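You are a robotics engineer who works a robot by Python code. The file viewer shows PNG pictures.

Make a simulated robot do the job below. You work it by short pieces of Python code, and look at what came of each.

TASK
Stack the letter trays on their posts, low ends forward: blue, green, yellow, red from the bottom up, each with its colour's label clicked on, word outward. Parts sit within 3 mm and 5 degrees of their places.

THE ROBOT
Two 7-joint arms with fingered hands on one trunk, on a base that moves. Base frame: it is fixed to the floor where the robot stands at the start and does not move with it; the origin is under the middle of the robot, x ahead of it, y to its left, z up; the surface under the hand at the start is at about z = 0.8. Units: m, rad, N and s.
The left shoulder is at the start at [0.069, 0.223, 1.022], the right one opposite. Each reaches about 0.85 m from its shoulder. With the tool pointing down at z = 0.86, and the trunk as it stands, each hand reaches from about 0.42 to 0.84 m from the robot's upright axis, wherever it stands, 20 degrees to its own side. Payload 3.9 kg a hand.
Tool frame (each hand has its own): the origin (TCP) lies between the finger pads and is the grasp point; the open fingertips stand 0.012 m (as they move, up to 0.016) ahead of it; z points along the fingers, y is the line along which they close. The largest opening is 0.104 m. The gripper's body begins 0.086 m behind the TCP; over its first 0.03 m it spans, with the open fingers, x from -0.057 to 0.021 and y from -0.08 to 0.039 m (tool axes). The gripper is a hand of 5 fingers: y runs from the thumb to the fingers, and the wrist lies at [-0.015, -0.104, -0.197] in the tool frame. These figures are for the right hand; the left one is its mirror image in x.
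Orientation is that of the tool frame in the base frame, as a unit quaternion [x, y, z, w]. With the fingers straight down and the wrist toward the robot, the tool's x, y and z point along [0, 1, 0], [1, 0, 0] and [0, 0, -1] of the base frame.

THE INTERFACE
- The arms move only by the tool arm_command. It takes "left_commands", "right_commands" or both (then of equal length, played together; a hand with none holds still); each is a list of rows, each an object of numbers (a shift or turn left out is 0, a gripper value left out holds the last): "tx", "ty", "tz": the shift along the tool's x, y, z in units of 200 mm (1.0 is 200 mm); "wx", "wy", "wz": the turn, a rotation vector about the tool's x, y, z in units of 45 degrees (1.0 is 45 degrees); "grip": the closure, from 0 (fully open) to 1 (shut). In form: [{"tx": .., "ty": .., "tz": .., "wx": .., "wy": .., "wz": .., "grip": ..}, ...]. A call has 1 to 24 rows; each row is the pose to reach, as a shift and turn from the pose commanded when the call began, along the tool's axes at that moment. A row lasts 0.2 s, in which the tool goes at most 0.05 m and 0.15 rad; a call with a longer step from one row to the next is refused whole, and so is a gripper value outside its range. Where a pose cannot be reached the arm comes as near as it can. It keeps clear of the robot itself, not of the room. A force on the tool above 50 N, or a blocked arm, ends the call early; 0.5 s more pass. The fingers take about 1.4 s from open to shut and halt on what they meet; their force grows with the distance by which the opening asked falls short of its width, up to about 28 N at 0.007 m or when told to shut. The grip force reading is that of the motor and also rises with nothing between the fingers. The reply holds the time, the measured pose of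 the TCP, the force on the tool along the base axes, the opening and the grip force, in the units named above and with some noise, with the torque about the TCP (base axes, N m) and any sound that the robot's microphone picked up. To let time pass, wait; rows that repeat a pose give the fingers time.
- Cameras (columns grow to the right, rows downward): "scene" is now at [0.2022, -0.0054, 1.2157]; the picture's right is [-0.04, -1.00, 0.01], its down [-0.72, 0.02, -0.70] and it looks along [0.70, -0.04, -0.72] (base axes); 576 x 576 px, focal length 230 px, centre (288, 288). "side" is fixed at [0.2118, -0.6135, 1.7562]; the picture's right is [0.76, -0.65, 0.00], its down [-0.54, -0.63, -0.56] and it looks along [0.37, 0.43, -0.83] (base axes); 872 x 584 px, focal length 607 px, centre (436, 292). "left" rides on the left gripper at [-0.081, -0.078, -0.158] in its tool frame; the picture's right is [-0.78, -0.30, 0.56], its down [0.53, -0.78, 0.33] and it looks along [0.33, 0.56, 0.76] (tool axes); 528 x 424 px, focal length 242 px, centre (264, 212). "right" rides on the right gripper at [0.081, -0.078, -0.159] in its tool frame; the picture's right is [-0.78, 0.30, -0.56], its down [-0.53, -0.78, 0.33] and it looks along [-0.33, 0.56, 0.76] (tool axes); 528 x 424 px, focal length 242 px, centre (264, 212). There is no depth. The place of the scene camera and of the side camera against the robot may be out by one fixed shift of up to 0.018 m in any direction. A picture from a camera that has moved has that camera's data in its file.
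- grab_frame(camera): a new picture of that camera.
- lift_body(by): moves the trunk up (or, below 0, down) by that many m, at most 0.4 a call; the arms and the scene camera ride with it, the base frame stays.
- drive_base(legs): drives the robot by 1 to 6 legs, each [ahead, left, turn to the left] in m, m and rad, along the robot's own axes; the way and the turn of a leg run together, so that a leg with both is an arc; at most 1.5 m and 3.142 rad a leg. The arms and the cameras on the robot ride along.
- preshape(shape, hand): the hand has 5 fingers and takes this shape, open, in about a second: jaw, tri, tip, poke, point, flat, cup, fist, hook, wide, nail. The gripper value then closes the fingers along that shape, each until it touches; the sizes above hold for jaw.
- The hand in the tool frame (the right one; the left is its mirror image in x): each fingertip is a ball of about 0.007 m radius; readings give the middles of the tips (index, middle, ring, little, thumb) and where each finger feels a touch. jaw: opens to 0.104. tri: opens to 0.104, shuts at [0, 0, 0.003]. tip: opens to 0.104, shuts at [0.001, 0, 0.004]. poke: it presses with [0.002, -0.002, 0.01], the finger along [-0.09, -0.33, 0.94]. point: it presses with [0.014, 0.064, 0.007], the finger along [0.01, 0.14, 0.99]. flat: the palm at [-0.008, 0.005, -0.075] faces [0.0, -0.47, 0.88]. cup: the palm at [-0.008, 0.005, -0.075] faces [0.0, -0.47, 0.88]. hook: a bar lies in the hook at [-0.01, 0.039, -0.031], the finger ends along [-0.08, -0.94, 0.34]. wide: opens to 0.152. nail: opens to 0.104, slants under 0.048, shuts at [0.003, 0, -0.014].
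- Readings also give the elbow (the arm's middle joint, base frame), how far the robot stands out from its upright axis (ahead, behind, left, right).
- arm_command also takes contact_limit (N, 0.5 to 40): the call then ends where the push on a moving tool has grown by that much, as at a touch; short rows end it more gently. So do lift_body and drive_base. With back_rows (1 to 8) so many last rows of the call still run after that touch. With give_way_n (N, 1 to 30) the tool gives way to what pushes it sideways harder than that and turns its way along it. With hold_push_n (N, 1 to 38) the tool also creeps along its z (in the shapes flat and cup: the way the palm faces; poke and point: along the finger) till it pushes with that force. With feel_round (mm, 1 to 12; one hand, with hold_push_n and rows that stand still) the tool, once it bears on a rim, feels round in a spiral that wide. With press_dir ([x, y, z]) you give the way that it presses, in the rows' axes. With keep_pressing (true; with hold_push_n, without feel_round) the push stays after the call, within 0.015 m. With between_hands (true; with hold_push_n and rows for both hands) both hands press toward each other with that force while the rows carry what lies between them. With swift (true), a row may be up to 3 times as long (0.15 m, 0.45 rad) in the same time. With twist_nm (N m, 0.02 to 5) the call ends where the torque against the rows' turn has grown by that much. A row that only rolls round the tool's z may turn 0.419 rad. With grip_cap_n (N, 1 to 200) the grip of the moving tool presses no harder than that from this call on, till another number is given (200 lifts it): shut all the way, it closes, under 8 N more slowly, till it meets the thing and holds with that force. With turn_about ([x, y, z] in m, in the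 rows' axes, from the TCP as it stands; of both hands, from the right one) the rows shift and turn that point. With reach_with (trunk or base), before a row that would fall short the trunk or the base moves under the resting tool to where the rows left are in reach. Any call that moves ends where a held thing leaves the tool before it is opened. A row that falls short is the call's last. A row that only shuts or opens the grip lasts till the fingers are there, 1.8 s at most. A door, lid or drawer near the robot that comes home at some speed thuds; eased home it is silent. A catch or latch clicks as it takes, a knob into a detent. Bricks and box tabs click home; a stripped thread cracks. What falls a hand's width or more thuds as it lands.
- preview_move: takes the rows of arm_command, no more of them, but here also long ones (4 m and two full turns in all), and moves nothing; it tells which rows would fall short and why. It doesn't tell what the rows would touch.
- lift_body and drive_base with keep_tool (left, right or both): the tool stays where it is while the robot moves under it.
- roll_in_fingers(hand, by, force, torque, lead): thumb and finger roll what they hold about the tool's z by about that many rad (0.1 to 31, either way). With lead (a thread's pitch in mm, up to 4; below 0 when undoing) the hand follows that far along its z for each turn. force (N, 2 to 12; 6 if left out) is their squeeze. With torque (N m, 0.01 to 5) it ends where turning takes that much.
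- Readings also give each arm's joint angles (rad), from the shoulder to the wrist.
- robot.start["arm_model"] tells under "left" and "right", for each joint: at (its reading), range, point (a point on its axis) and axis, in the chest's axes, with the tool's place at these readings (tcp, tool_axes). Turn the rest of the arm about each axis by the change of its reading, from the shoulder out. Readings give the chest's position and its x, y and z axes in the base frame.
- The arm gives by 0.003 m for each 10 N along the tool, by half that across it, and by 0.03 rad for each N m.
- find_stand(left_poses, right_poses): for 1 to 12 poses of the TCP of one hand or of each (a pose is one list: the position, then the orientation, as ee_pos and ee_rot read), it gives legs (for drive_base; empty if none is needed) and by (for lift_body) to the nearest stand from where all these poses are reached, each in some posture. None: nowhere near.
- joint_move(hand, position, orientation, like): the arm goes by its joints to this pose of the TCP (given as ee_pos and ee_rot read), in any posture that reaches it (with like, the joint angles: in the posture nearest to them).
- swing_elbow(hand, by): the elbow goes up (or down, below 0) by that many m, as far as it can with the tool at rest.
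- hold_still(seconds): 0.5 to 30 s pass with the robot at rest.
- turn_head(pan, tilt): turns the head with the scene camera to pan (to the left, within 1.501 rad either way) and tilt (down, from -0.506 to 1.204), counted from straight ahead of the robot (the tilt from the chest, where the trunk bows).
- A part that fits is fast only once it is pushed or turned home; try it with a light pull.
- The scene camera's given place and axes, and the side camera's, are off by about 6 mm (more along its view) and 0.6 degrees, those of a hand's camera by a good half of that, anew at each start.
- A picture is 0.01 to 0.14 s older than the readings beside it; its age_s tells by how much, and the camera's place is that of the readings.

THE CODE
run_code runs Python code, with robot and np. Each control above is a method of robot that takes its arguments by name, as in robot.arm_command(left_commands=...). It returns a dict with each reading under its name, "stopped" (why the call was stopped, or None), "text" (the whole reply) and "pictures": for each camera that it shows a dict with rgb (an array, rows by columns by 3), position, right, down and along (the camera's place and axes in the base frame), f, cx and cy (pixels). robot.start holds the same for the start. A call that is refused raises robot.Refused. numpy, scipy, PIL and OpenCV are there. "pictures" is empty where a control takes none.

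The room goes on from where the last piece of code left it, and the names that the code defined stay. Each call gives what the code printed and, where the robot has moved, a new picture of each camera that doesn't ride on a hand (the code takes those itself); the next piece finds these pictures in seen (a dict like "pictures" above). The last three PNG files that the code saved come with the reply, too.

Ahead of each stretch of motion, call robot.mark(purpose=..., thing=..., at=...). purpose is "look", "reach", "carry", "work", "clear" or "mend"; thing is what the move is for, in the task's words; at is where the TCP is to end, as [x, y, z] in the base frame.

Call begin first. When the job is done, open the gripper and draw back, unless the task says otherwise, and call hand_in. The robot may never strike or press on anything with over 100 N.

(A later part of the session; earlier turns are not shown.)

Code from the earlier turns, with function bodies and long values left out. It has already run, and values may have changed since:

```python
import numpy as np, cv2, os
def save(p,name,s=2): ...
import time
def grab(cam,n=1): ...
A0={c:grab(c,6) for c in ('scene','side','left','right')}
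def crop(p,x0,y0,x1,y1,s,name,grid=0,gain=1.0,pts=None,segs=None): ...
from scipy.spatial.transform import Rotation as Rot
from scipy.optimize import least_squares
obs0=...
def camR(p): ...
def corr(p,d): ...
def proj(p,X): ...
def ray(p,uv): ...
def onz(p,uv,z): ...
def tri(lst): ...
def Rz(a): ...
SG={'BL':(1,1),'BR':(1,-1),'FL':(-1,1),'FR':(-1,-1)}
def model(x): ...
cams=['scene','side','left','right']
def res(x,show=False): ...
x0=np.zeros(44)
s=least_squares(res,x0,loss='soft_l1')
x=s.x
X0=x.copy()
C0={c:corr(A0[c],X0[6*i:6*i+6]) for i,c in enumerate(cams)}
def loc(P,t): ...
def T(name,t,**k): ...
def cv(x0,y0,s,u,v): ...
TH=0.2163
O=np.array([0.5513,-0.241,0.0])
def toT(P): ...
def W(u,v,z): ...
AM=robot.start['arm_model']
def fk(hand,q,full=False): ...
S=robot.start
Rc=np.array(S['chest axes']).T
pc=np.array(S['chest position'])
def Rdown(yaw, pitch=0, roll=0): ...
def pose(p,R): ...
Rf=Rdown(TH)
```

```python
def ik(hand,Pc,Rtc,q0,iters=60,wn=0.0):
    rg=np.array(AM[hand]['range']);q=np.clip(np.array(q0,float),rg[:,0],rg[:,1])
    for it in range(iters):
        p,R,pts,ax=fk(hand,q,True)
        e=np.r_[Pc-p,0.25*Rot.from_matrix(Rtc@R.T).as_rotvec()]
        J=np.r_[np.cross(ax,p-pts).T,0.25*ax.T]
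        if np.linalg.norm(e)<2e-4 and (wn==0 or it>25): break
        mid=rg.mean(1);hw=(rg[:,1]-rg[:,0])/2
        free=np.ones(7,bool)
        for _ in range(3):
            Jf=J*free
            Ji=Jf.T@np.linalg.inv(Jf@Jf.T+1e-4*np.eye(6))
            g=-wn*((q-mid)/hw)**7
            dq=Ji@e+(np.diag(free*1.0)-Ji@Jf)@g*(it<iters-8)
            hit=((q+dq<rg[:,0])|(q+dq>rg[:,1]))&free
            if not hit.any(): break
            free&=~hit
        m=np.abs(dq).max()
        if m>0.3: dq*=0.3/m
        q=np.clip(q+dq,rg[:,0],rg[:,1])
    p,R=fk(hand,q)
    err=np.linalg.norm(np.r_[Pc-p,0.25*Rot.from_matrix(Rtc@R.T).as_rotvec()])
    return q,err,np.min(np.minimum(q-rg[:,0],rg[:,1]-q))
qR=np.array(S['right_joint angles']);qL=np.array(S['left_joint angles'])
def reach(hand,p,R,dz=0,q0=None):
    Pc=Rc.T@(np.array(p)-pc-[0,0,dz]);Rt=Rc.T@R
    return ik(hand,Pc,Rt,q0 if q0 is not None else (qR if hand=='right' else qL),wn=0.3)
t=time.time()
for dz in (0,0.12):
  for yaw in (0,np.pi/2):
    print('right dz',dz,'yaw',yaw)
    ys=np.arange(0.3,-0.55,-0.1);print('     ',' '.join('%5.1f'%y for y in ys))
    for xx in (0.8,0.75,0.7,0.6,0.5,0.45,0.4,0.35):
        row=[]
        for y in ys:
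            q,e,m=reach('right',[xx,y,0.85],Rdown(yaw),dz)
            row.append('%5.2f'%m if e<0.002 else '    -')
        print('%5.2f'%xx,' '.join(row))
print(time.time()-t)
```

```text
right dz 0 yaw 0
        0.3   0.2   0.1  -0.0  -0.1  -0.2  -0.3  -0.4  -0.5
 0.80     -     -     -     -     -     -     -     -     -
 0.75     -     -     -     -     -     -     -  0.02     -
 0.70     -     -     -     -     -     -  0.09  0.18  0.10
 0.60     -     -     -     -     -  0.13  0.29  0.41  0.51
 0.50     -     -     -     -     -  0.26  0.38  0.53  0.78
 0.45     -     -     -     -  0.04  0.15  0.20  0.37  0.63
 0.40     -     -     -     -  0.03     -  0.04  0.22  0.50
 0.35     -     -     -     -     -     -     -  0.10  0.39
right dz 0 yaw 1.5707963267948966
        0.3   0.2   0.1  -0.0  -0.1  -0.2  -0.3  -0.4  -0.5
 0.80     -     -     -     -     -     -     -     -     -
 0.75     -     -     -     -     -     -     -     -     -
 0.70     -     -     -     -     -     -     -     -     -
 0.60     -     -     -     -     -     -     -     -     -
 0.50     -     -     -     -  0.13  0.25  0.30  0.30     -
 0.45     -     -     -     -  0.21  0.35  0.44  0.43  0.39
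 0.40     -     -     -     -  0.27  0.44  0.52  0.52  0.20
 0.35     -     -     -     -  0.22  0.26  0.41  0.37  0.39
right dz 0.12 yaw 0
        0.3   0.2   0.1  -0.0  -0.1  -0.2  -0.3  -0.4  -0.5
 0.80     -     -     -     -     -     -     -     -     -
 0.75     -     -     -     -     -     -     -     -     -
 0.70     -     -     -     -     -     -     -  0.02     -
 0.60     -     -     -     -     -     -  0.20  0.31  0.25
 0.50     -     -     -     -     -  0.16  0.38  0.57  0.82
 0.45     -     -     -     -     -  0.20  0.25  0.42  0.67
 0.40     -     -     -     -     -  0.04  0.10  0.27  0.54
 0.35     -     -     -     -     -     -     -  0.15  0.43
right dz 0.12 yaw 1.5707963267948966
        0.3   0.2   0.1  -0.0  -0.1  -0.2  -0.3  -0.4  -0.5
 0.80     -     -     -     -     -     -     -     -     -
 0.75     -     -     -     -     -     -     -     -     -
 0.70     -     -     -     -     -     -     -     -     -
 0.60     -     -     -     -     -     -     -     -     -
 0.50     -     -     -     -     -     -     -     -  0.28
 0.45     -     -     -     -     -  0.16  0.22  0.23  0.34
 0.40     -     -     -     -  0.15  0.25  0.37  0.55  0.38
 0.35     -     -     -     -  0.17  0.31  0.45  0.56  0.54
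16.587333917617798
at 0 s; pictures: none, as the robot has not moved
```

```python
def bfk(hand,Q):
    m=AM[hand];n=len(Q);R=np.tile(np.eye(3),(n,1,1));t=np.zeros((n,3));pts=[];axs=[]
    for i in range(7):
        a=np.array(m['axis'][i]);a=a/np.linalg.norm(a);p=np.array(m['point'][i])
        pts.append(R@p+t);axs.append(R@a)
        K=np.array([[0,-a[2],a[1]],[a[2],0,-a[0]],[-a[1],a[0],0]]);d=(Q[:,i]-m['at'][i])[:,None,None]
        Ri=np.eye(3)+np.sin(d)*K+(1-np.cos(d))*(K@K)
        t=np.einsum('nij,nj->ni',R,p-Ri@p)+t;R=R@Ri
    return R@np.array(m['tcp'])+t,R@np.array(m['tool_axes']).T,np.stack(pts,1),np.stack(axs,1)
def bik(hand,Pc,Rt,Q0,iters=70,wn=0.3):
    rg=np.array(AM[hand]['range']);Q=np.clip(np.array(Q0,float),rg[:,0],rg[:,1]);mid=rg.mean(1);hw=(rg[:,1]-rg[:,0])/2
    for it in range(iters):
        p,R,pts,ax=bfk(hand,Q)
        e=np.c_[Pc-p,0.25*Rot.from_matrix(Rt@R.transpose(0,2,1)).as_rotvec()]
        J=np.concatenate([np.cross(ax,p[:,None]-pts),0.25*ax],2).transpose(0,2,1)
        free=np.ones(Q.shape,bool)
        g=-wn*((Q-mid)/hw)**7*(it<iters-10)
        for _ in range(2):
            Jf=J*free[:,None,:]
            Ji=Jf.transpose(0,2,1)@np.linalg.inv(Jf@Jf.transpose(0,2,1)+1e-4*np.eye(6))
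            gf=g*free
            dq=np.einsum('nij,nj->ni',Ji,e-np.einsum('nij,nj->ni',Jf,gf))+gf
            free&=~((Q+dq<rg[:,0])|(Q+dq>rg[:,1]))
        m=np.abs(dq).max(1,keepdims=True);dq*=np.minimum(1,0.25/np.maximum(m,1e-9))
        Q=np.clip(Q+dq,rg[:,0],rg[:,1])
    p,R,pts,ax=bfk(hand,Q)
    e=np.linalg.norm(np.c_[Pc-p,0.25*Rot.from_matrix(Rt@R.transpose(0,2,1)).as_rotvec()],axis=1)
    return Q,e,np.min(np.minimum(Q-rg[:,0],rg[:,1]-Q),1)
def rmap(yaw,pitch=0,roll=0,z=0.85,dz=0,xs=(0.8,0.75,0.7,0.65,0.6,0.55,0.5,0.45,0.4,0.35),ys=np.arange(0.2,-0.65,-0.1)):
    Ps=np.array([[x,y,z-dz] for x in xs for y in ys]);n=len(Ps)
    Q,e,m=bik('right',(Ps-pc)@Rc,np.tile(Rc.T@Rdown(yaw,pitch,roll),(n,1,1)),np.tile(qR,(n,1)))
    print('yaw',round(np.degrees(yaw)),'pitch',round(np.degrees(pitch)),'roll',round(np.degrees(roll)),'z',z,'dz',dz);print('     ',' '.join('%5.1f'%y for y in ys))
    for i,x in enumerate(xs):
        print('%5.2f'%x,' '.join('%5.2f'%m[i*len(ys)+j] if e[i*len(ys)+j]<0.002 else '    -' for j in range(len(ys))))
D=np.radians
t=time.time()
rmap(D(-30));rmap(D(30));rmap(D(0),0,D(20));rmap(D(0),0,D(-20));rmap(D(90),0,D(-20));rmap(D(0),dz=-0.1);rmap(D(0),D(15))
print(Rdown(D(90),0,D(-20)),time.time()-t)
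```

```text
yaw -30 pitch 0 roll 0 z 0.85 dz 0
        0.2   0.1   0.0  -0.1  -0.2  -0.3  -0.4  -0.5  -0.6
 0.80     -     -     -     -     -     -     -     -     -
 0.75     -     -     -     -     -     -  0.00     -     -
 0.70     -     -     -     -     -  0.01  0.11  0.16     -
 0.65     -     -     -     -  0.00  0.11  0.23  0.29  0.26
 0.60     -     -     -     -  0.02  0.20  0.33  0.42  0.46
 0.55     -     -     -     -  0.08  0.28  0.44  0.55  0.61
 0.50     -     -     -     -  0.12  0.36  0.46  0.66  0.79
 0.45     -     -     -     -  0.16  0.18  0.29  0.50  0.79
 0.40     -     -     -     -  0.03     -  0.13  0.36  0.62
 0.35     -     -     -     -     -     -     -  0.24     -
yaw 30 pitch 0 roll 0 z 0.85 dz 0
        0.2   0.1   0.0  -0.1  -0.2  -0.3  -0.4  -0.5  -0.6
 0.80     -     -     -     -     -     -     -     -     -
 0.75     -     -     -     -     -     -     -     -     -
 0.70     -     -     -     -  0.00  0.11  0.03     -     -
 0.65     -     -     -     -  0.10  0.24  0.21  0.05     -
 0.60     -     -     -  0.01  0.19  0.35  0.38  0.26  0.00
 0.55     -     -     -  0.07  0.27  0.45  0.57  0.47  0.21
 0.50     -     -     -  0.13  0.35  0.52  0.72  0.79  0.58
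 0.45     -     -     -  0.17  0.24  0.35  0.55  0.70  0.78
 0.40     -     -     -  0.07  0.06  0.18  0.41  0.71  0.54
 0.35     -     -     -     -     -  0.04  0.28     -  0.46
yaw 0 pitch 0 roll 20 z 0.85 dz 0
        0.2   0.1   0.0  -0.1  -0.2  -0.3  -0.4  -0.5  -0.6
 0.80     -     -     -     -     -     -     -     -     -
 0.75     -     -     -     -     -  0.00     -     -     -
 0.70     -     -     -     -  0.05  0.15  0.06     -     -
 0.65     -     -     -  0.00  0.15  0.30  0.24  0.07     -
 0.60     -     -     -  0.06  0.24  0.40  0.42  0.27  0.00
 0.55     -     -     -  0.13  0.32  0.51  0.64  0.52  0.21
 0.50     -     -     -  0.18  0.35  0.47  0.68  0.81  0.66
 0.45     -     -     -  0.16  0.17  0.30  0.53  0.73  0.66
 0.40     -     -     -     -     -  0.15  0.39  0.64  0.58
 0.35     -     -     -     -     -     -     -  0.56  0.65
yaw 0 pitch 0 roll -20 z 0.85 dz 0
        0.2   0.1   0.0  -0.1  -0.2  -0.3  -0.4  -0.5  -0.6
 0.80     -     -     -     -     -     -     -     -     -
 0.75     -     -     -     -     -     -  0.00  0.00     -
 0.70     -     -     -     -     -  0.00  0.11  0.17  0.04
 0.65     -     -     -     -     -  0.10  0.22  0.30  0.31
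 0.60     -     -     -     -  0.00  0.18  0.33  0.42  0.47
 0.55     -     -     -     -  0.05  0.26  0.43  0.56  0.63
 0.50     -     -     -     -  0.09  0.33  0.42  0.60  0.88
 0.45     -     -     -     -  0.11  0.15  0.24  0.44  0.72
 0.40     -     -     -     -     -     -  0.08  0.30  0.59
 0.35     -     -     -     -     -     -     -  0.18  0.49
yaw 90 pitch 0 roll -20 z 0.85 dz 0
        0.2   0.1   0.0  -0.1  -0.2  -0.3  -0.4  -0.5  -0.6
 0.80     -     -     -     -     -     -     -     -     -
 0.75     -     -     -     -     -     -     -     -     -
 0.70     -     -     -     -     -  0.01     -     -     -
 0.65     -     -     -     -  0.08  0.07     -     -     -
 0.60     -     -     -  0.06  0.19  0.19  0.15  0.00     -
 0.55     -     -     -  0.14  0.30  0.33  0.31  0.20     -
 0.50     -     -  0.00  0.20  0.42  0.48  0.48  0.39  0.23
 0.45     -     -  0.00  0.25  0.37  0.51  0.62  0.47  0.27
 0.40     -     -  0.01  0.16  0.19  0.35  0.57  0.55  0.31
 0.35     -     -  0.00     -  0.03  0.20  0.46  0.34  0.22
yaw 0 pitch 0 roll 0 z 0.85 dz -0.1
        0.2   0.1   0.0  -0.1  -0.2  -0.3  -0.4  -0.5  -0.6
 0.80     -     -     -     -     -     -     -     -     -
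 0.75     -     -     -     -     -     -     -     -     -
 0.70     -     -     -     -     -  0.09  0.17  0.17     -
 0.65     -     -     -     -  0.06  0.21  0.31  0.36  0.11
 0.60     -     -     -     -  0.15  0.31  0.43  0.51  0.42
 0.55     -     -     -  0.00  0.23  0.41  0.55  0.64  0.65
 0.50     -     -     -  0.04  0.30  0.46  0.61  0.79  0.80
 0.45     -     -     -  0.07  0.24  0.29  0.45  0.56  0.57
 0.40     -     -     -  0.09  0.09  0.14  0.31  0.57  0.72
 0.35     -     -     -  0.03     -     -  0.19  0.47  0.60
yaw 0 pitch 15 roll 0 z 0.85 dz 0
        0.2   0.1   0.0  -0.1  -0.2  -0.3  -0.4  -0.5  -0.6
 0.80     -     -     -  0.54     -     -     -     -     -
 0.75     -     -     -     -     -  0.07  0.15  0.00     -
 0.70     -     -     -     -  0.03  0.17  0.26  0.22  0.00
 0.65     -     -     -     -  0.11  0.27  0.38  0.45  0.17
 0.60     -     -     -  0.01  0.18  0.37  0.51  0.62  0.43
 0.55     -     -     -  0.00  0.25  0.38  0.54  0.78  1.05
 0.50     -     -     -  0.02  0.16  0.21  0.37  0.63  0.85
 0.45     -     -     -  0.01     -  0.04  0.23  0.50  0.72
 0.40     -     -     -     -     -     -     -  0.39     -
 0.35     -     -     -     -     -     -     -  0.30  0.66
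[[-0.9397  0.      0.342 ]
 [ 0.      1.     -0.    ]
 [-0.342   0.     -0.9397]] 1.3173720836639404
at 0 s; pictures: none, as the robot has not moved
```

```python
rng=np.random.default_rng(0)
def allsol(p,R,dz=0,hand='right',n=60):
    rg=np.array(AM[hand]['range'])
    Q0=rng.uniform(rg[:,0],rg[:,1],(n,7))
    Q,e,m=bik(hand,np.tile((np.array(p)-[0,0,dz]-pc)@Rc,(n,1)),np.tile(Rc.T@R,(n,1,1)),Q0,iters=120)
    ok=e<0.002;Q=Q[ok];m=m[ok];out=[]
    for i in np.argsort(-m):
        if all(np.abs(Q[i]-o).max()>0.9 for o,_ in out): out.append((Q[i],m[i]))
    return out
for p,yaw in (([0.5,-0.3,0.85],0),([0.7,-0.3,0.85],0),([0.7,-0.1,0.85],0),([0.6,0.0,0.85],0),([0.5,0.0,0.85],0),([0.78,-0.2,0.85],0),([0.5,-0.085,0.85],90),([0.6,-0.085,0.85],90),([0.6,0.1,0.85],45)):
    print(p,yaw)
    for q,m in allsol(p,Rdown(D(yaw))):
        pts=fk('right',q,True)[2]
        print('   ',q.round(2),round(m,2),'elbow',(pc+Rc@pts[3]).round(2),'wrist',(pc+Rc@pts[5]).round(2))
```

```text
[0.5, -0.3, 0.85] 0
    [ 1.53  1.26 -1.2   2.13  1.09 -1.31  0.89] 0.38 elbow [ 0.19 -0.53  1.  ] wrist [ 0.4  -0.31  1.05]
    [ 1.62  1.27 -1.3   2.13 -2.04  1.28 -2.24] 0.38 elbow [ 0.19 -0.53  1.01] wrist [ 0.4  -0.31  1.05]
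    [-0.42  2.07  0.52  2.13  1.22 -0.84  1.13] 0.38 elbow [ 0.18 -0.51  1.15] wrist [ 0.4  -0.31  1.05]
    [-0.38  2.11  0.45  2.13 -1.92  0.79 -1.99] 0.38 elbow [ 0.18 -0.5   1.16] wrist [ 0.4  -0.31  1.05]
    [ 2.62 -0.39  2.48  2.13 -1.23 -0.77 -1.8 ] 0.01 elbow [ 0.29 -0.11  1.24] wrist [ 0.4  -0.31  1.05]
    [ 2.62 -0.4   2.48  2.13  1.92  0.78  1.35] 0.0 elbow [ 0.29 -0.11  1.24] wrist [ 0.4  -0.31  1.05]
[0.7, -0.3, 0.85] 0
    [ 1.74  0.76 -1.41  1.25  1.19 -1.11  0.53] 0.89 elbow [ 0.32 -0.44  1.01] wrist [ 0.6  -0.32  1.05]
    [ 1.25  0.41 -0.32  1.25  0.49 -1.55  0.14] 0.46 elbow [ 0.34 -0.35  0.89] wrist [ 0.6  -0.32  1.05]
    [ 1.91  0.76 -1.72  1.25 -1.8   0.99 -2.56] 0.44 elbow [ 0.32 -0.44  1.05] wrist [ 0.6  -0.31  1.05]
    [-0.94  2.48  0.87  1.25 -1.47  0.72 -2.54] 0.09 elbow [ 0.32 -0.41  1.12] wrist [ 0.6  -0.31  1.05]
    [-0.94  2.48  0.87  1.25  1.67 -0.72  0.6 ] 0.09 elbow [ 0.32 -0.41  1.12] wrist [ 0.6  -0.32  1.05]
    [ 2.11 -0.35  2.09  1.25  1.69  0.9   2.13] 0.05 elbow [ 0.37 -0.13  1.11] wrist [ 0.6  -0.31  1.05]
[0.7, -0.1, 0.85] 0
    [ 1.79  0.38 -1.5   1.23  1.05 -1.22  0.92] 0.78 elbow [ 0.38 -0.33  1.03] wrist [ 0.6  -0.12  1.05]
    [ 1.92  0.38 -1.74  1.23 -1.93  1.1  -2.16] 0.78 elbow [ 0.38 -0.33  1.06] wrist [ 0.6  -0.11  1.05]
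[0.6, 0.0, 0.85] 0
    [ 2.    0.28 -1.78  1.57 -2.    1.27 -1.74] 0.68 elbow [ 0.38 -0.29  1.09] wrist [ 0.5  -0.01  1.05]
    [ 1.88  0.29 -1.63  1.57  1.04 -1.37  1.34] 0.64 elbow [ 0.39 -0.3   1.05] wrist [ 0.5  -0.01  1.05]
[0.5, 0.0, 0.85] 0
    [ 2.09  0.33 -1.81  1.95 -2.01  1.38 -1.44] 0.57 elbow [ 0.37 -0.31  1.11] wrist [ 0.4  -0.01  1.05]
    [ 2.01  0.34 -1.74  1.95  1.1  -1.44  1.67] 0.56 elbow [ 0.38 -0.31  1.09] wrist [ 0.4  -0.01  1.05]
[0.78, -0.2, 0.85] 0
    [ 1.65  0.27 -1.    0.68  0.86 -1.18  0.34] 0.65 elbow [ 0.39 -0.29  0.99] wrist [ 0.68 -0.22  1.05]
    [ 1.86  0.31 -1.68  0.68 -1.72  0.98 -2.69] 0.31 elbow [ 0.39 -0.31  1.04] wrist [ 0.68 -0.21  1.05]
    [ 1.75 -0.33  1.34  0.69 -1.16 -1.08 -0.38] 0.07 elbow [ 0.39 -0.13  1.02] wrist [ 0.68 -0.22  1.05]
    [ 1.89 -0.34  1.77  0.68  1.63  0.94  2.72] 0.07 elbow [ 0.38 -0.13  1.05] wrist [ 0.68 -0.21  1.05]
[0.5, -0.085, 0.85] 90
    [ 1.61  0.7  -1.26  1.69  1.84 -1.25 -0.63] 0.75 elbow [ 0.33 -0.42  0.99] wrist [ 0.51 -0.19  1.05]
    [ 1.98  0.72 -1.77  1.69 -1.    0.98  2.38] 0.63 elbow [ 0.32 -0.42  1.07] wrist [ 0.51 -0.19  1.05]
    [-0.99  2.47  1.12  1.69  2.34 -0.86 -0.89] 0.1 elbow [ 0.32 -0.41  1.11] wrist [ 0.51 -0.19  1.05]
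    [-0.87  2.52  0.95  1.69 -0.62  0.79  2.14] 0.04 elbow [ 0.32 -0.4   1.14] wrist [ 0.51 -0.19  1.05]
[0.6, -0.085, 0.85] 90
    [ 1.86  0.5  -1.64  1.17 -0.96  1.19  2.14] 0.82 elbow [ 0.37 -0.36  1.05] wrist [ 0.61 -0.19  1.05]
    [ 1.64  0.47 -1.21  1.17  1.84 -1.39 -0.91] 0.62 elbow [ 0.37 -0.35  0.99] wrist [ 0.61 -0.19  1.05]
    [ 2.29 -0.4   2.57  1.17  1.37  1.44  1.05] 0.0 elbow [ 0.34 -0.11  1.16] wrist [ 0.61 -0.19  1.05]
    [ 2.29 -0.4   2.56  1.17 -1.76 -1.44 -2.09] 0.0 elbow [ 0.34 -0.11  1.16] wrist [ 0.61 -0.19  1.05]
[0.6, 0.1, 0.85] 45
    [ 1.75  0.15 -1.44  1.3   1.26 -1.08  0.41] 0.55 elbow [ 0.4  -0.25  1.01] wrist [0.54 0.02 1.05]
    [ 1.92  0.15 -1.7   1.3  -1.68  0.9  -2.68] 0.32 elbow [ 0.39 -0.25  1.07] wrist [0.54 0.02 1.05]
    [ 2.41 -0.17 -2.57  1.3  -0.33  0.35  3.  ] 0.0 elbow [ 0.34 -0.16  1.2 ] wrist [0.54 0.01 1.05]
at 0 s; pictures: none, as the robot has not moved
```

```python
qR0=qR.copy(); qR=np.array([1.74,0.76,-1.41,1.5,1.19,-1.11,0.53])
kw=dict(xs=(0.85,0.8,0.75,0.7,0.6,0.5,0.45,0.4,0.35),ys=np.arange(0.4,-0.65,-0.1))
rmap(D(0),**kw);rmap(D(30),**kw);rmap(D(90),**kw);rmap(D(0),dz=0.15,**kw);rmap(D(0),z=1.05,**kw);rmap(D(90),z=1.07,**kw)
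```

```text
yaw 0 pitch 0 roll 0 z 0.85 dz 0
        0.4   0.3   0.2   0.1   0.0  -0.1  -0.2  -0.3  -0.4  -0.5  -0.6
 0.85     -     -     -     -     -     -     -     -     -     -     -
 0.80     -     -     -     -     -     -  0.33  0.09     -     -     -
 0.75     -     -     -     -  0.34  0.63  0.84  0.87  0.64     -     -
 0.70     -     -     -  0.18  0.52  0.76  0.80  0.86  0.92  0.70     -
 0.60     -     -  0.05  0.39  0.62  0.65  0.71  0.77  0.89  0.94  0.91
 0.50     -     -  0.13  0.43  0.56  0.40  0.33  0.38  0.53  0.78  0.99
 0.45     -     -  0.12  0.41  0.41  0.22     -  0.20  0.37  0.63  0.87
 0.40     -     -  0.09  0.37  0.26     -     -     -  0.22  0.50  0.72
 0.35     -     -  0.04  0.30     -     -     -     -     -  0.39  0.58
yaw 30 pitch 0 roll 0 z 0.85 dz 0
        0.4   0.3   0.2   0.1   0.0  -0.1  -0.2  -0.3  -0.4  -0.5  -0.6
 0.85     -     -     -     -     -     -     -     -     -     -     -
 0.80     -     -     -     -     -     -     -     -     -     -     -
 0.75     -     -     -     -  0.39  0.65  0.73  0.55     -     -     -
 0.70     -     -     -  0.29  0.59  0.83  0.91  0.88  0.73     -     -
 0.60     -     -  0.20  0.52  0.80  0.84  0.83  0.92  0.88  0.78  0.23
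 0.50     -     -  0.29  0.60  0.55  0.43  0.42  0.52  0.72  0.89  0.72
 0.45     -     -  0.29  0.59  0.37  0.25  0.24  0.35  0.55  0.85  0.78
 0.40     -     -  0.27  0.45  0.21     -     -  0.18  0.41  0.71  0.79
 0.35     -     -  0.21  0.33     -     -     -     -  0.28  0.60  0.69
yaw 90 pitch 0 roll 0 z 0.85 dz 0
        0.4   0.3   0.2   0.1   0.0  -0.1  -0.2  -0.3  -0.4  -0.5  -0.6
 0.85     -     -     -     -     -     -     -     -     -     -     -
 0.80     -     -     -     -     -     -     -     -     -     -     -
 0.75     -     -     -     -     -     -     -     -     -     -     -
 0.70     -     -     -     -     -     -     -     -     -     -     -
 0.60     -     -     -  0.41  0.67  0.61  0.53  0.42  0.25     -     -
 0.50     -     -  0.33  0.62  0.78  0.72  0.64  0.53  0.39  0.22     -
 0.45     -  0.05  0.38  0.67  0.67  0.60  0.64  0.58  0.43  0.26  0.02
 0.40     -  0.09  0.40  0.66  0.48  0.41  0.44  0.58  0.48  0.28  0.09
 0.35     -  0.10  0.40  0.49  0.30  0.22  0.26  0.41  0.52  0.33  0.09
yaw 0 pitch 0 roll 0 z 0.85 dz 0.15
        0.4   0.3   0.2   0.1   0.0  -0.1  -0.2  -0.3  -0.4  -0.5  -0.6
 0.85     -     -     -     -     -     -     -     -     -     -     -
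 0.80     -     -     -     -     -     -     -     -     -     -     -
 0.75     -     -     -     -  0.25  0.58  0.79  0.76  0.47     -     -
 0.70     -     -     -  0.10  0.48  0.74  0.96  1.11  0.95  0.55     -
 0.60     -     -  0.01  0.37  0.67  0.76  0.80  0.85  0.99  1.23  0.80
 0.50     -     -  0.13  0.44  0.53  0.48  0.41  0.46  0.61  0.85  1.08
 0.45     -     -  0.13  0.42  0.45  0.31  0.24  0.29  0.45  0.70  0.95
 0.40     -     -  0.10  0.37  0.35     -     -     -  0.31  0.57  0.82
 0.35     -     -  0.06  0.30  0.23     -     -     -     -  0.47  0.69
yaw 0 pitch 0 roll 0 z 1.05 dz 0
        0.4   0.3   0.2   0.1   0.0  -0.1  -0.2  -0.3  -0.4  -0.5  -0.6
 0.85     -     -     -     -     -     -     -     -     -     -     -
 0.80     -     -     -     -     -     -     -     -     -     -     -
 0.75     -     -     -     -     -  0.29  0.49  0.36     -     -     -
 0.70     -     -     -     -  0.37  0.58  0.59  0.60  0.61     -     -
 0.60     -     -     -  0.31  0.52  0.52  0.52  0.53  0.53  0.53  0.44
 0.50     -     -  0.09  0.42  0.46  0.45  0.44  0.42  0.42  0.42  0.42
 0.45     -     -  0.12  0.44  0.43  0.41  0.38  0.36  0.35  0.36  0.35
 0.40     -     -  0.14  0.40  0.40  0.37  0.30  0.29  0.28  0.30  0.29
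 0.35     -     -  0.13  0.37  0.36  0.25  0.18  0.21  0.22  0.42  0.41
yaw 90 pitch 0 roll 0 z 1.07 dz 0
        0.4   0.3   0.2   0.1   0.0  -0.1  -0.2  -0.3  -0.4  -0.5  -0.6
 0.85     -     -     -     -     -     -     -     -     -     -     -
 0.80     -     -     -     -     -     -     -     -     -     -     -
 0.75     -     -     -     -     -     -     -     -     -     -     -
 0.70     -     -     -     -     -     -     -     -     -     -     -
 0.60     -     -     -     -  0.36  0.30  0.21  0.03     -     -     -
 0.50     -     -  0.18  0.49  0.49  0.42  0.32  0.20  0.04     -     -
 0.45     -     -  0.27  0.56  0.52  0.45  0.35  0.22  0.06     -     -
 0.40     -  0.00  0.32  0.60  0.55  0.47  0.36  0.22  0.05     -     -
 0.35     -  0.04  0.34  0.61  0.57  0.49  0.37  0.22  0.02     -     -
at 0 s; pictures: none, as the robot has not moved
```

```python
crop(A0['scene'],0,60,240,576,2.5,'a.png',20,2.0)
crop(A0['side'],0,0,420,460,3,'b.png',20,1.8)
crop(A0['left'],0,150,330,424,3.5,'c.png',20,1.8)
```

```text
at 0 s; pictures: a.png, b.png, c.png
```

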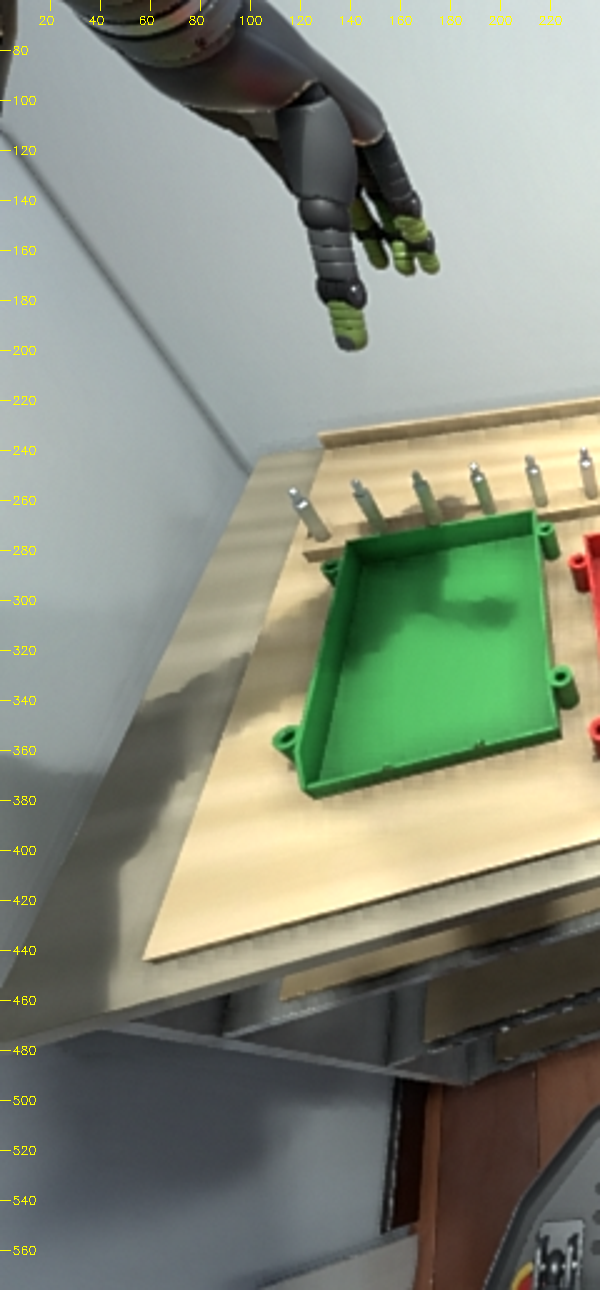

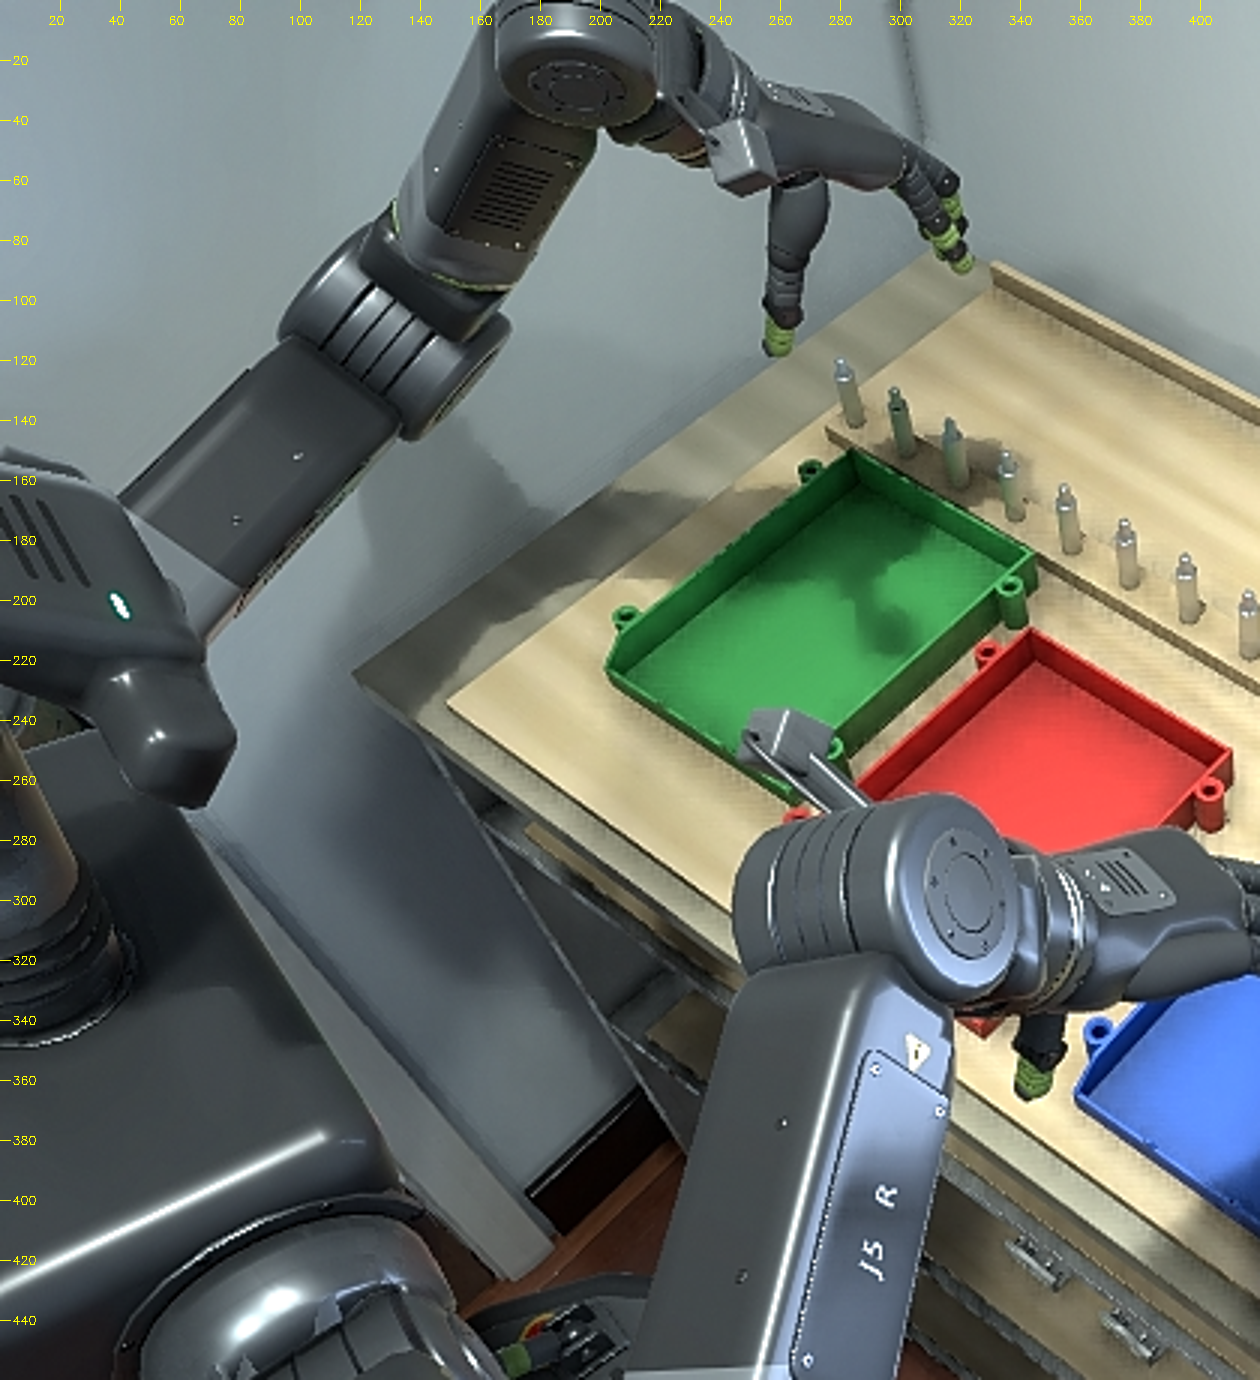

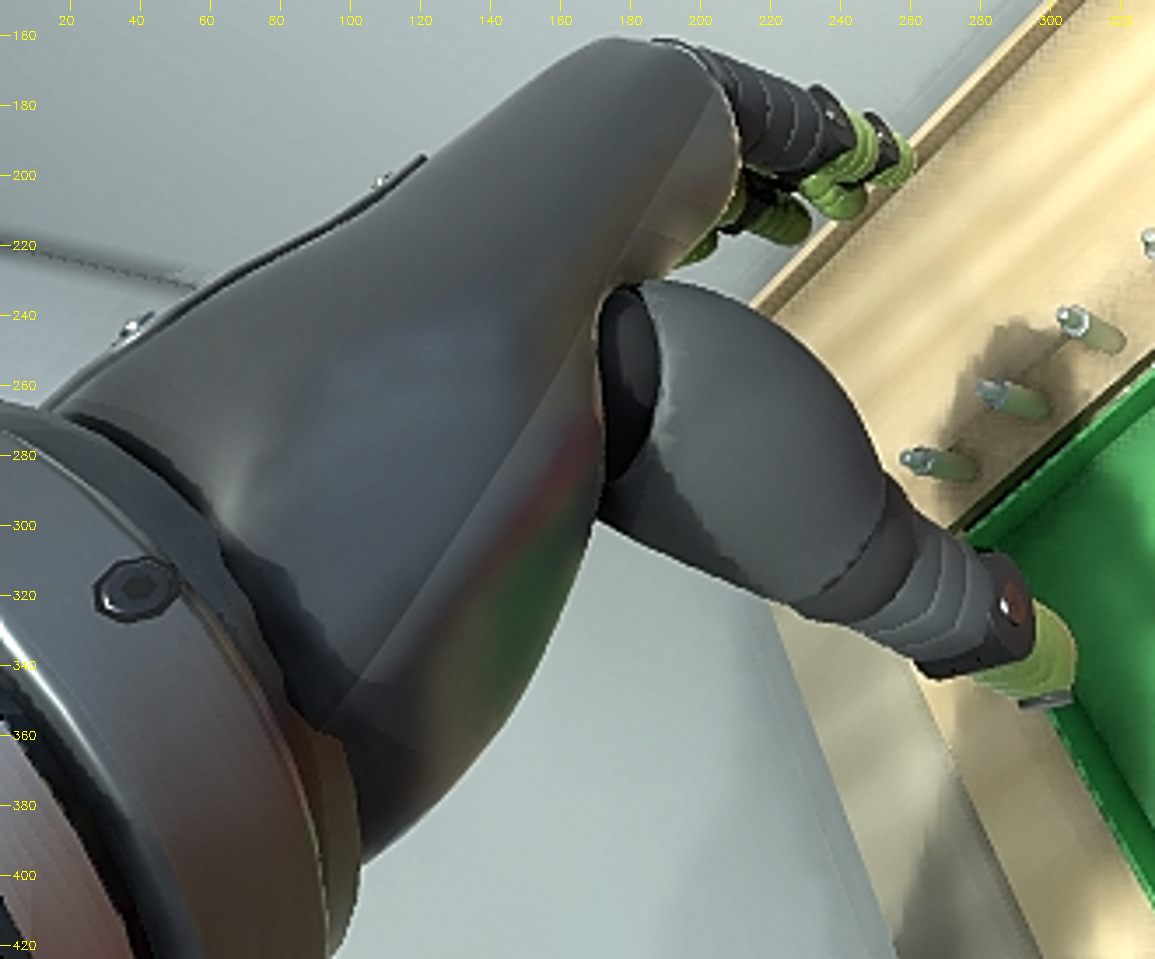

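```python
def vline(lst):
    A=[];b=[]
    for p,uv in lst:
        d=ray(p,uv)[:2];d/=np.linalg.norm(d);n=np.array([-d[1],d[0]]);A.append(n);b.append(n@p['position'][:2])
    s=np.linalg.lstsq(np.array(A),np.array(b),rcond=None)[0];return toT([s[0],s[1],0]),np.array(A)@s-b
print(vline([(C0['scene'],(1,113)),(C0['scene'],(99,248)),(C0['side'],(298,1)),(C0['side'],(308,48)),(C0['left'],(1,219.5)),(C0['left'],(55,232))]))
print('skirt top',toT(tri([(C0['scene'],(152.5,553)),(C0['side'],(175.5,398.5))])))
print('skirt bottom',toT(tri([(C0['scene'],(167,553)),(C0['side'],(187,411))])))
print('frame',toT(tri([(C0['scene'],(166,574)),(C0['side'],(170,426))])))
print(toT(S['left_elbow']))
```

```text
(array([0.4468, 0.732 , 0.    ]), array([-0.0018,  0.001 , -0.0021,  0.0009,  0.0016,  0.0003]))
skirt top [-0.2798  0.7416  0.0937]
skirt bottom [-0.2871  0.7082  0.0566]
frame [-0.3402  0.7121  0.0501]
[-0.0507  0.6293  1.0437]
at 0 s; pictures: none, as the robot has not moved
```

```python
from scipy.spatial.transform import Slerp
from scipy.interpolate import CubicSpline, PchipInterpolator
ST=dict(robot.start); LOG=[]
def upd(r,show=True,hands=('left','right')):
    global ST
    ST={**ST,**{k:v for k,v in r.items() if k not in('pictures',)}}; LOG.append({k:v for k,v in r.items() if k!='pictures'})
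    if show:
        print('t',r.get('clock'),'stopped:',r.get('stopped'))
        for h in hands:
            if h+'_ee_pos' in r: print(' ',h,r[h+'_ee_pos'],'T',toT(r[h+'_ee_pos']),r[h+'_ee_rot'],'F',r[h+'_wrist_force'],'M',r[h+'_wrist_torque'],'w',r[h+'_width'],'gf',r[h+'_gripper_force'],'elbowT',toT(r[h+'_elbow']).round(3),'q',r[h+'_joint angles'])
        known=set(robot.start.keys())
        ex={k:v for k,v in r.items() if k not in known}
        if ex: print('  extra',ex)
    return r
def cur(h): return np.array(ST[h+'_ee_pos'],float),Rot.from_quat(ST[h+'_ee_rot']).as_matrix()
def row(h,p,R,g=None):
    p0,R0=cur(h);t=R0.T@(np.asarray(p)-p0)/0.2;w=Rot.from_matrix(R0.T@R).as_rotvec()/(np.pi/4)
    d=dict(tx=t[0],ty=t[1],tz=t[2],wx=w[0],wy=w[1],wz=w[2])
    if g is not None: d['grip']=g
    return {k:float(v) for k,v in d.items()}
def G(w): return float(np.clip(1-w/0.104,0,1))
pts0=model(X0)
Rp=Rdown(D(30))
p=pts0['p12'].copy();p[2]=0.975;p[:2]-=0.02*Rp[:2,1]
q,e,m=reach('right',p,Rp);print(q,e,m)
for s in np.linspace(0,1,9):
    pp,RR,pt,_=fk('right',qR0*(1-s)+q*s,True);print(round(s,2),pc+Rc@pp,(Rc@RR)[:,2],pc+Rc@pt[3])
q_pre=q;p_pre=p
```

```text
[ 1.9293  0.451  -1.2836  0.7862  1.537  -1.2815 -0.1925] 7.63127659888885e-06 0.7255984716082755
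0.0 [ 0.4192 -0.2731  1.0528] [ 0.0018  0.0012 -1.    ] [ 0.0874 -0.4864  1.2168]
0.12 [ 0.4445 -0.3642  1.0772] [ 0.1172  0.1764 -0.9773] [ 0.0606 -0.5237  1.1533]
0.25 [ 0.4664 -0.4373  1.0601] [ 0.1857  0.3312 -0.9251] [ 0.0631 -0.5454  1.0834]
0.38 [ 0.5012 -0.4716  1.0146] [ 0.1928  0.4576 -0.868 ] [ 0.0948 -0.5503  1.0206]
0.5 [ 0.5518 -0.4592  0.964 ] [ 0.1401  0.5383 -0.8311] [ 0.1496 -0.5381  0.9769]
0.62 [ 0.609  -0.4074  0.9282] [ 0.0493  0.5478 -0.8351] [ 0.217  -0.5097  0.9604]
0.75 [ 0.6604 -0.3351  0.9167] [-0.0365  0.4627 -0.8858] [ 0.2838 -0.4668  0.9739]
0.88 [ 0.6999 -0.2639  0.9315] [-0.0649  0.2744 -0.9594] [ 0.3375 -0.412   1.0142]
1.0 [ 0.7278 -0.2102  0.975 ] [ 0. -0. -1.] [ 0.3681 -0.3486  1.0729]
at 0 s; pictures: none, as the robot has not moved
```

```python
p=pts0['p12'].copy();p[2]=0.985;p[:2]-=0.03*Rp[:2,1]
q,e,m=reach('right',p,Rp)
pg=pts0['p12'].copy();pg[2]=0.866
robot.mark(purpose='reach',thing='post',at=[float(a) for a in pg])
r=upd(robot.joint_move(hand='right',position=[float(a) for a in p],orientation=[float(a) for a in Rot.from_matrix(Rp).as_quat()],like=[float(a) for a in q]))
print(r['text']);print(p,q)
I1=grab('right',3);print({a:b for a,b in I1.items() if a!='rgb'})
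crop(I1,0,0,528,424,2.5,'a.png',20,1.4)
```

```text
t 4.0 stopped: None
  left [0.5776, 0.1802, 1.0737] T [0.1161 0.4057 1.0737] [0.707, 0.707, 0.0, -0.001] F [-0.1, 0.3, -0.5] M [-0.03, -0.03, 0.01] w 0.1034 gf 0.1 elbowT [-0.049  0.629  1.039] q [1.81, 0.482, -0.721, 1.574, 0.965, -2.021, 0.709]
  right [0.7205, -0.2154, 0.9835] T [ 0.1708 -0.0113  0.9835] [0.5, 0.866, -0.002, -0.002] F [-0.4, 0.7, -0.4] M [0.01, 0.0, -0.02] w 0.1037 gf 0.2 elbowT [-0.209 -0.074  1.078] q [1.967, 0.489, -1.316, 0.841, 1.571, -1.299, -0.166]
clock: 4.0
left_ee_pos: [0.5776, 0.1802, 1.0737]
left_ee_rot: [0.707, 0.707, 0.0, -0.001]
left_wrist_force: [-0.1, 0.3, -0.5]
left_wrist_torque: [-0.03, -0.03, 0.01]
left_width: 0.1034
left_gripper_force: 0.1
left_shape: jaw
left_fingertips: [[-0.0059, 0.0577, 0.0032], [0.011, 0.0588, 0.0045], [0.0278, 0.0588, -0.0003], [0.0433, 0.0569, -0.0191], [0.0, -0.0588, 0.0024]]
left_joint angles: [1.81, 0.482, -0.721, 1.574, 0.965, -2.021, 0.709]
left_elbow: [0.3679, 0.3631, 1.0393]
right_ee_pos: [0.7205, -0.2154, 0.9835]
right_ee_rot: [0.5, 0.866, -0.002, -0.002]
right_wrist_force: [-0.4, 0.7, -0.4]
right_wrist_torque: [0.01, 0.0, -0.02]
right_width: 0.1037
right_gripper_force: 0.2
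right_shape: jaw
right_fingertips: [[0.0059, 0.0575, 0.0032], [-0.0107, 0.0587, 0.0041], [-0.0284, 0.0588, 0.0003], [-0.0435, 0.0566, -0.0188], [-0.0003, -0.0589, 0.002]]
right_joint angles: [1.967, 0.489, -1.316, 0.841, 1.571, -1.299, -0.166]
right_elbow: [0.3629, -0.3581, 1.0783]
trunk travel left (down, up): [-0.15, 0.241]
robot x, y, heading: [0.0013, 0.0025, 0.002]
stands out: [0.802, 0.432, 0.443, 0.429]
chest position: [0.0344, -0.0005, 1.0272]
chest axes: [[0.9771, 0.0, -0.2127], [0.0, 1.0, 0.0002], [0.2127, -0.0002, 0.9771]]
head pan, tilt: [-0.044, 0.59]
[ 0.7192 -0.2152  0.985 ] [ 1.9449  0.4838 -1.2882  0.8358  1.5455 -1.2994 -0.1701]
{'position': array([ 0.6133, -0.1838,  1.1431]), 'right': array([ 0.6477, -0.5224,  0.5545]), 'down': array([-0.4059, -0.8526, -0.3291]), 'along': array([ 0.6448, -0.012 , -0.7643]), 'f': 242.1, 'cx': 264.0, 'cy': 212.0, 'age_s': 0.107}
at 4 s; pictures: scene, side, a.png
```

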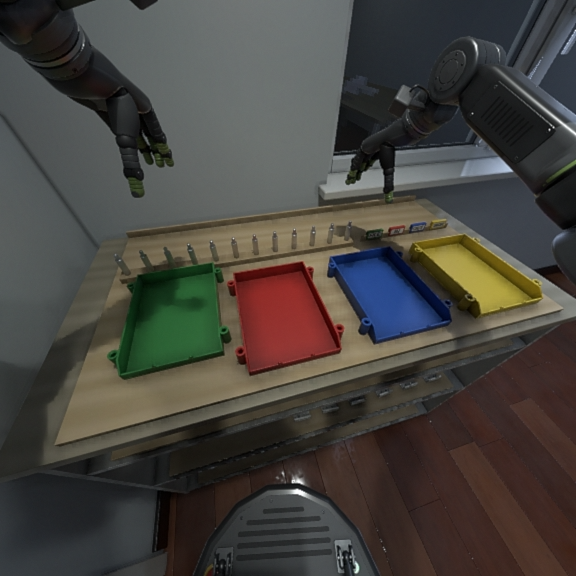

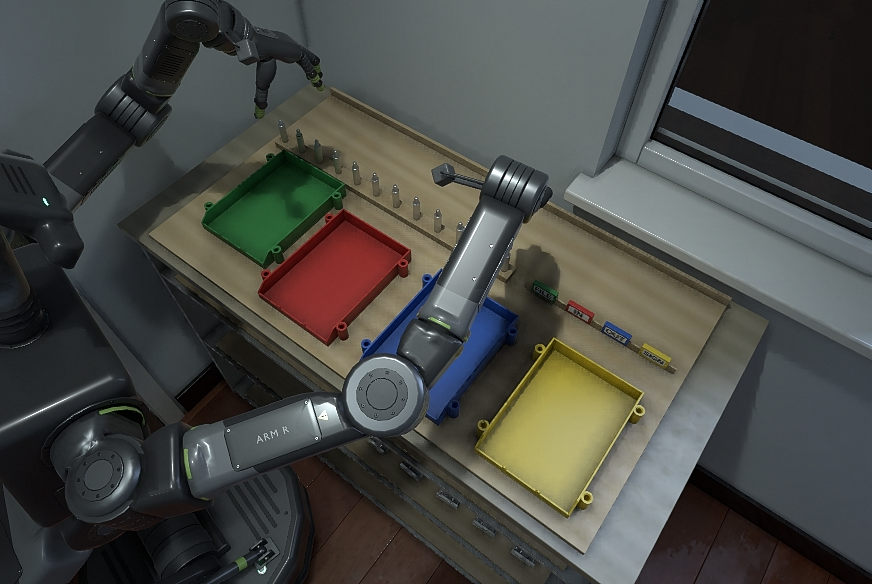

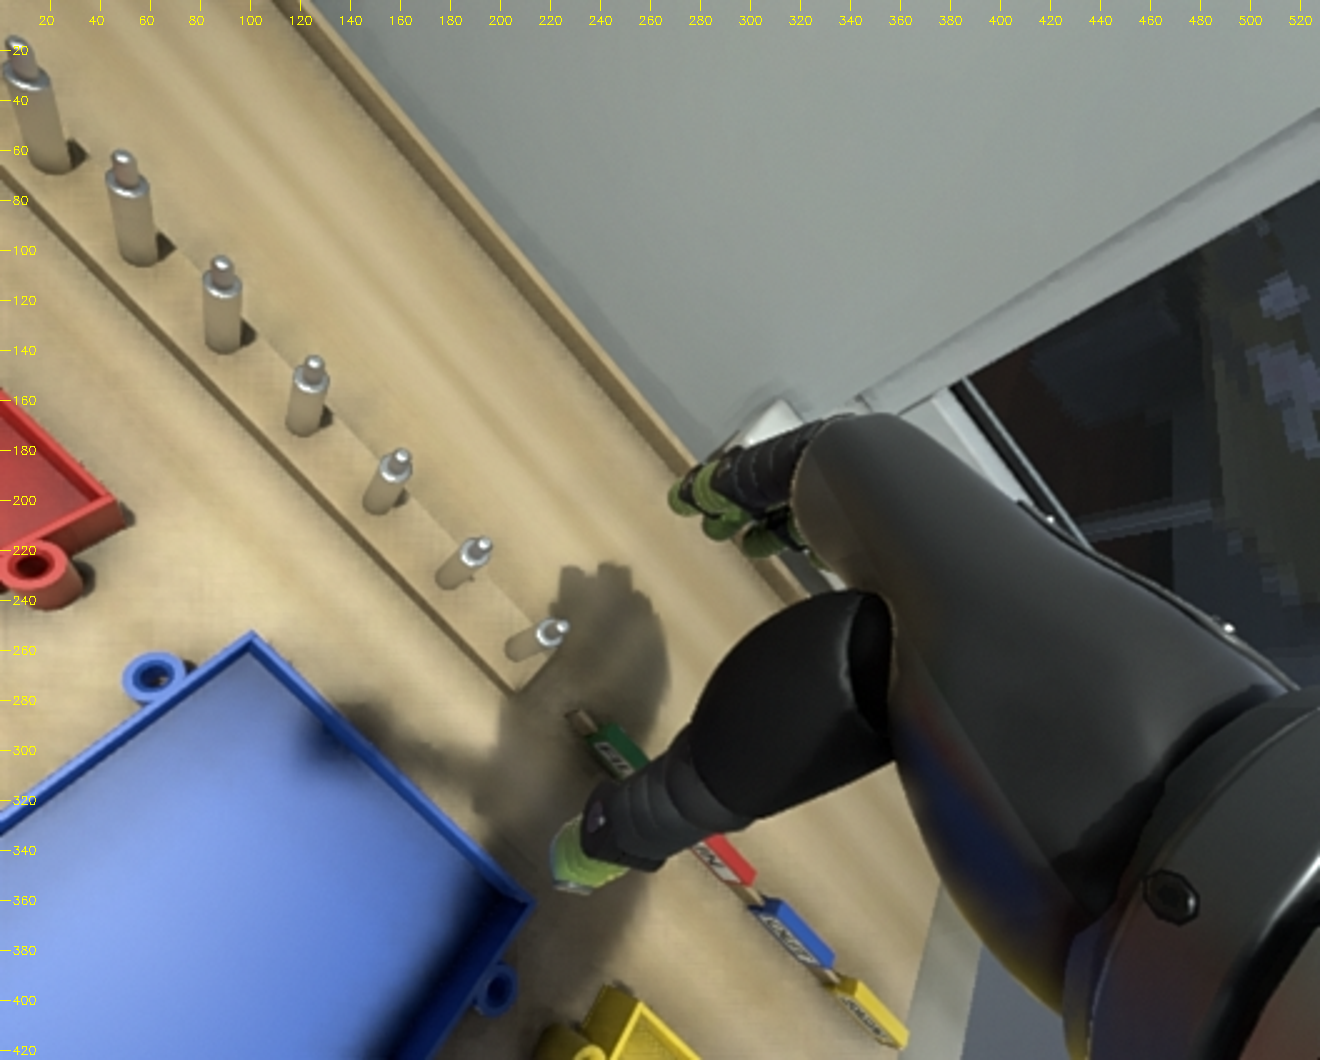

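```python
J1=corr(I1,X0[18:24])
pp=[proj(J1,v) for v in pts0.values()]
crop(I1,0,205,125,300,10,'a.png',10,1.4,pts=pp)
crop(I1,60,90,240,280,7,'b.png',10,1.4,pts=pp)
crop(I1,170,275,380,424,6.5,'c.png',10,1.6,pts=pp)
```

```text
at 4 s; pictures: a.png, b.png, c.png
```

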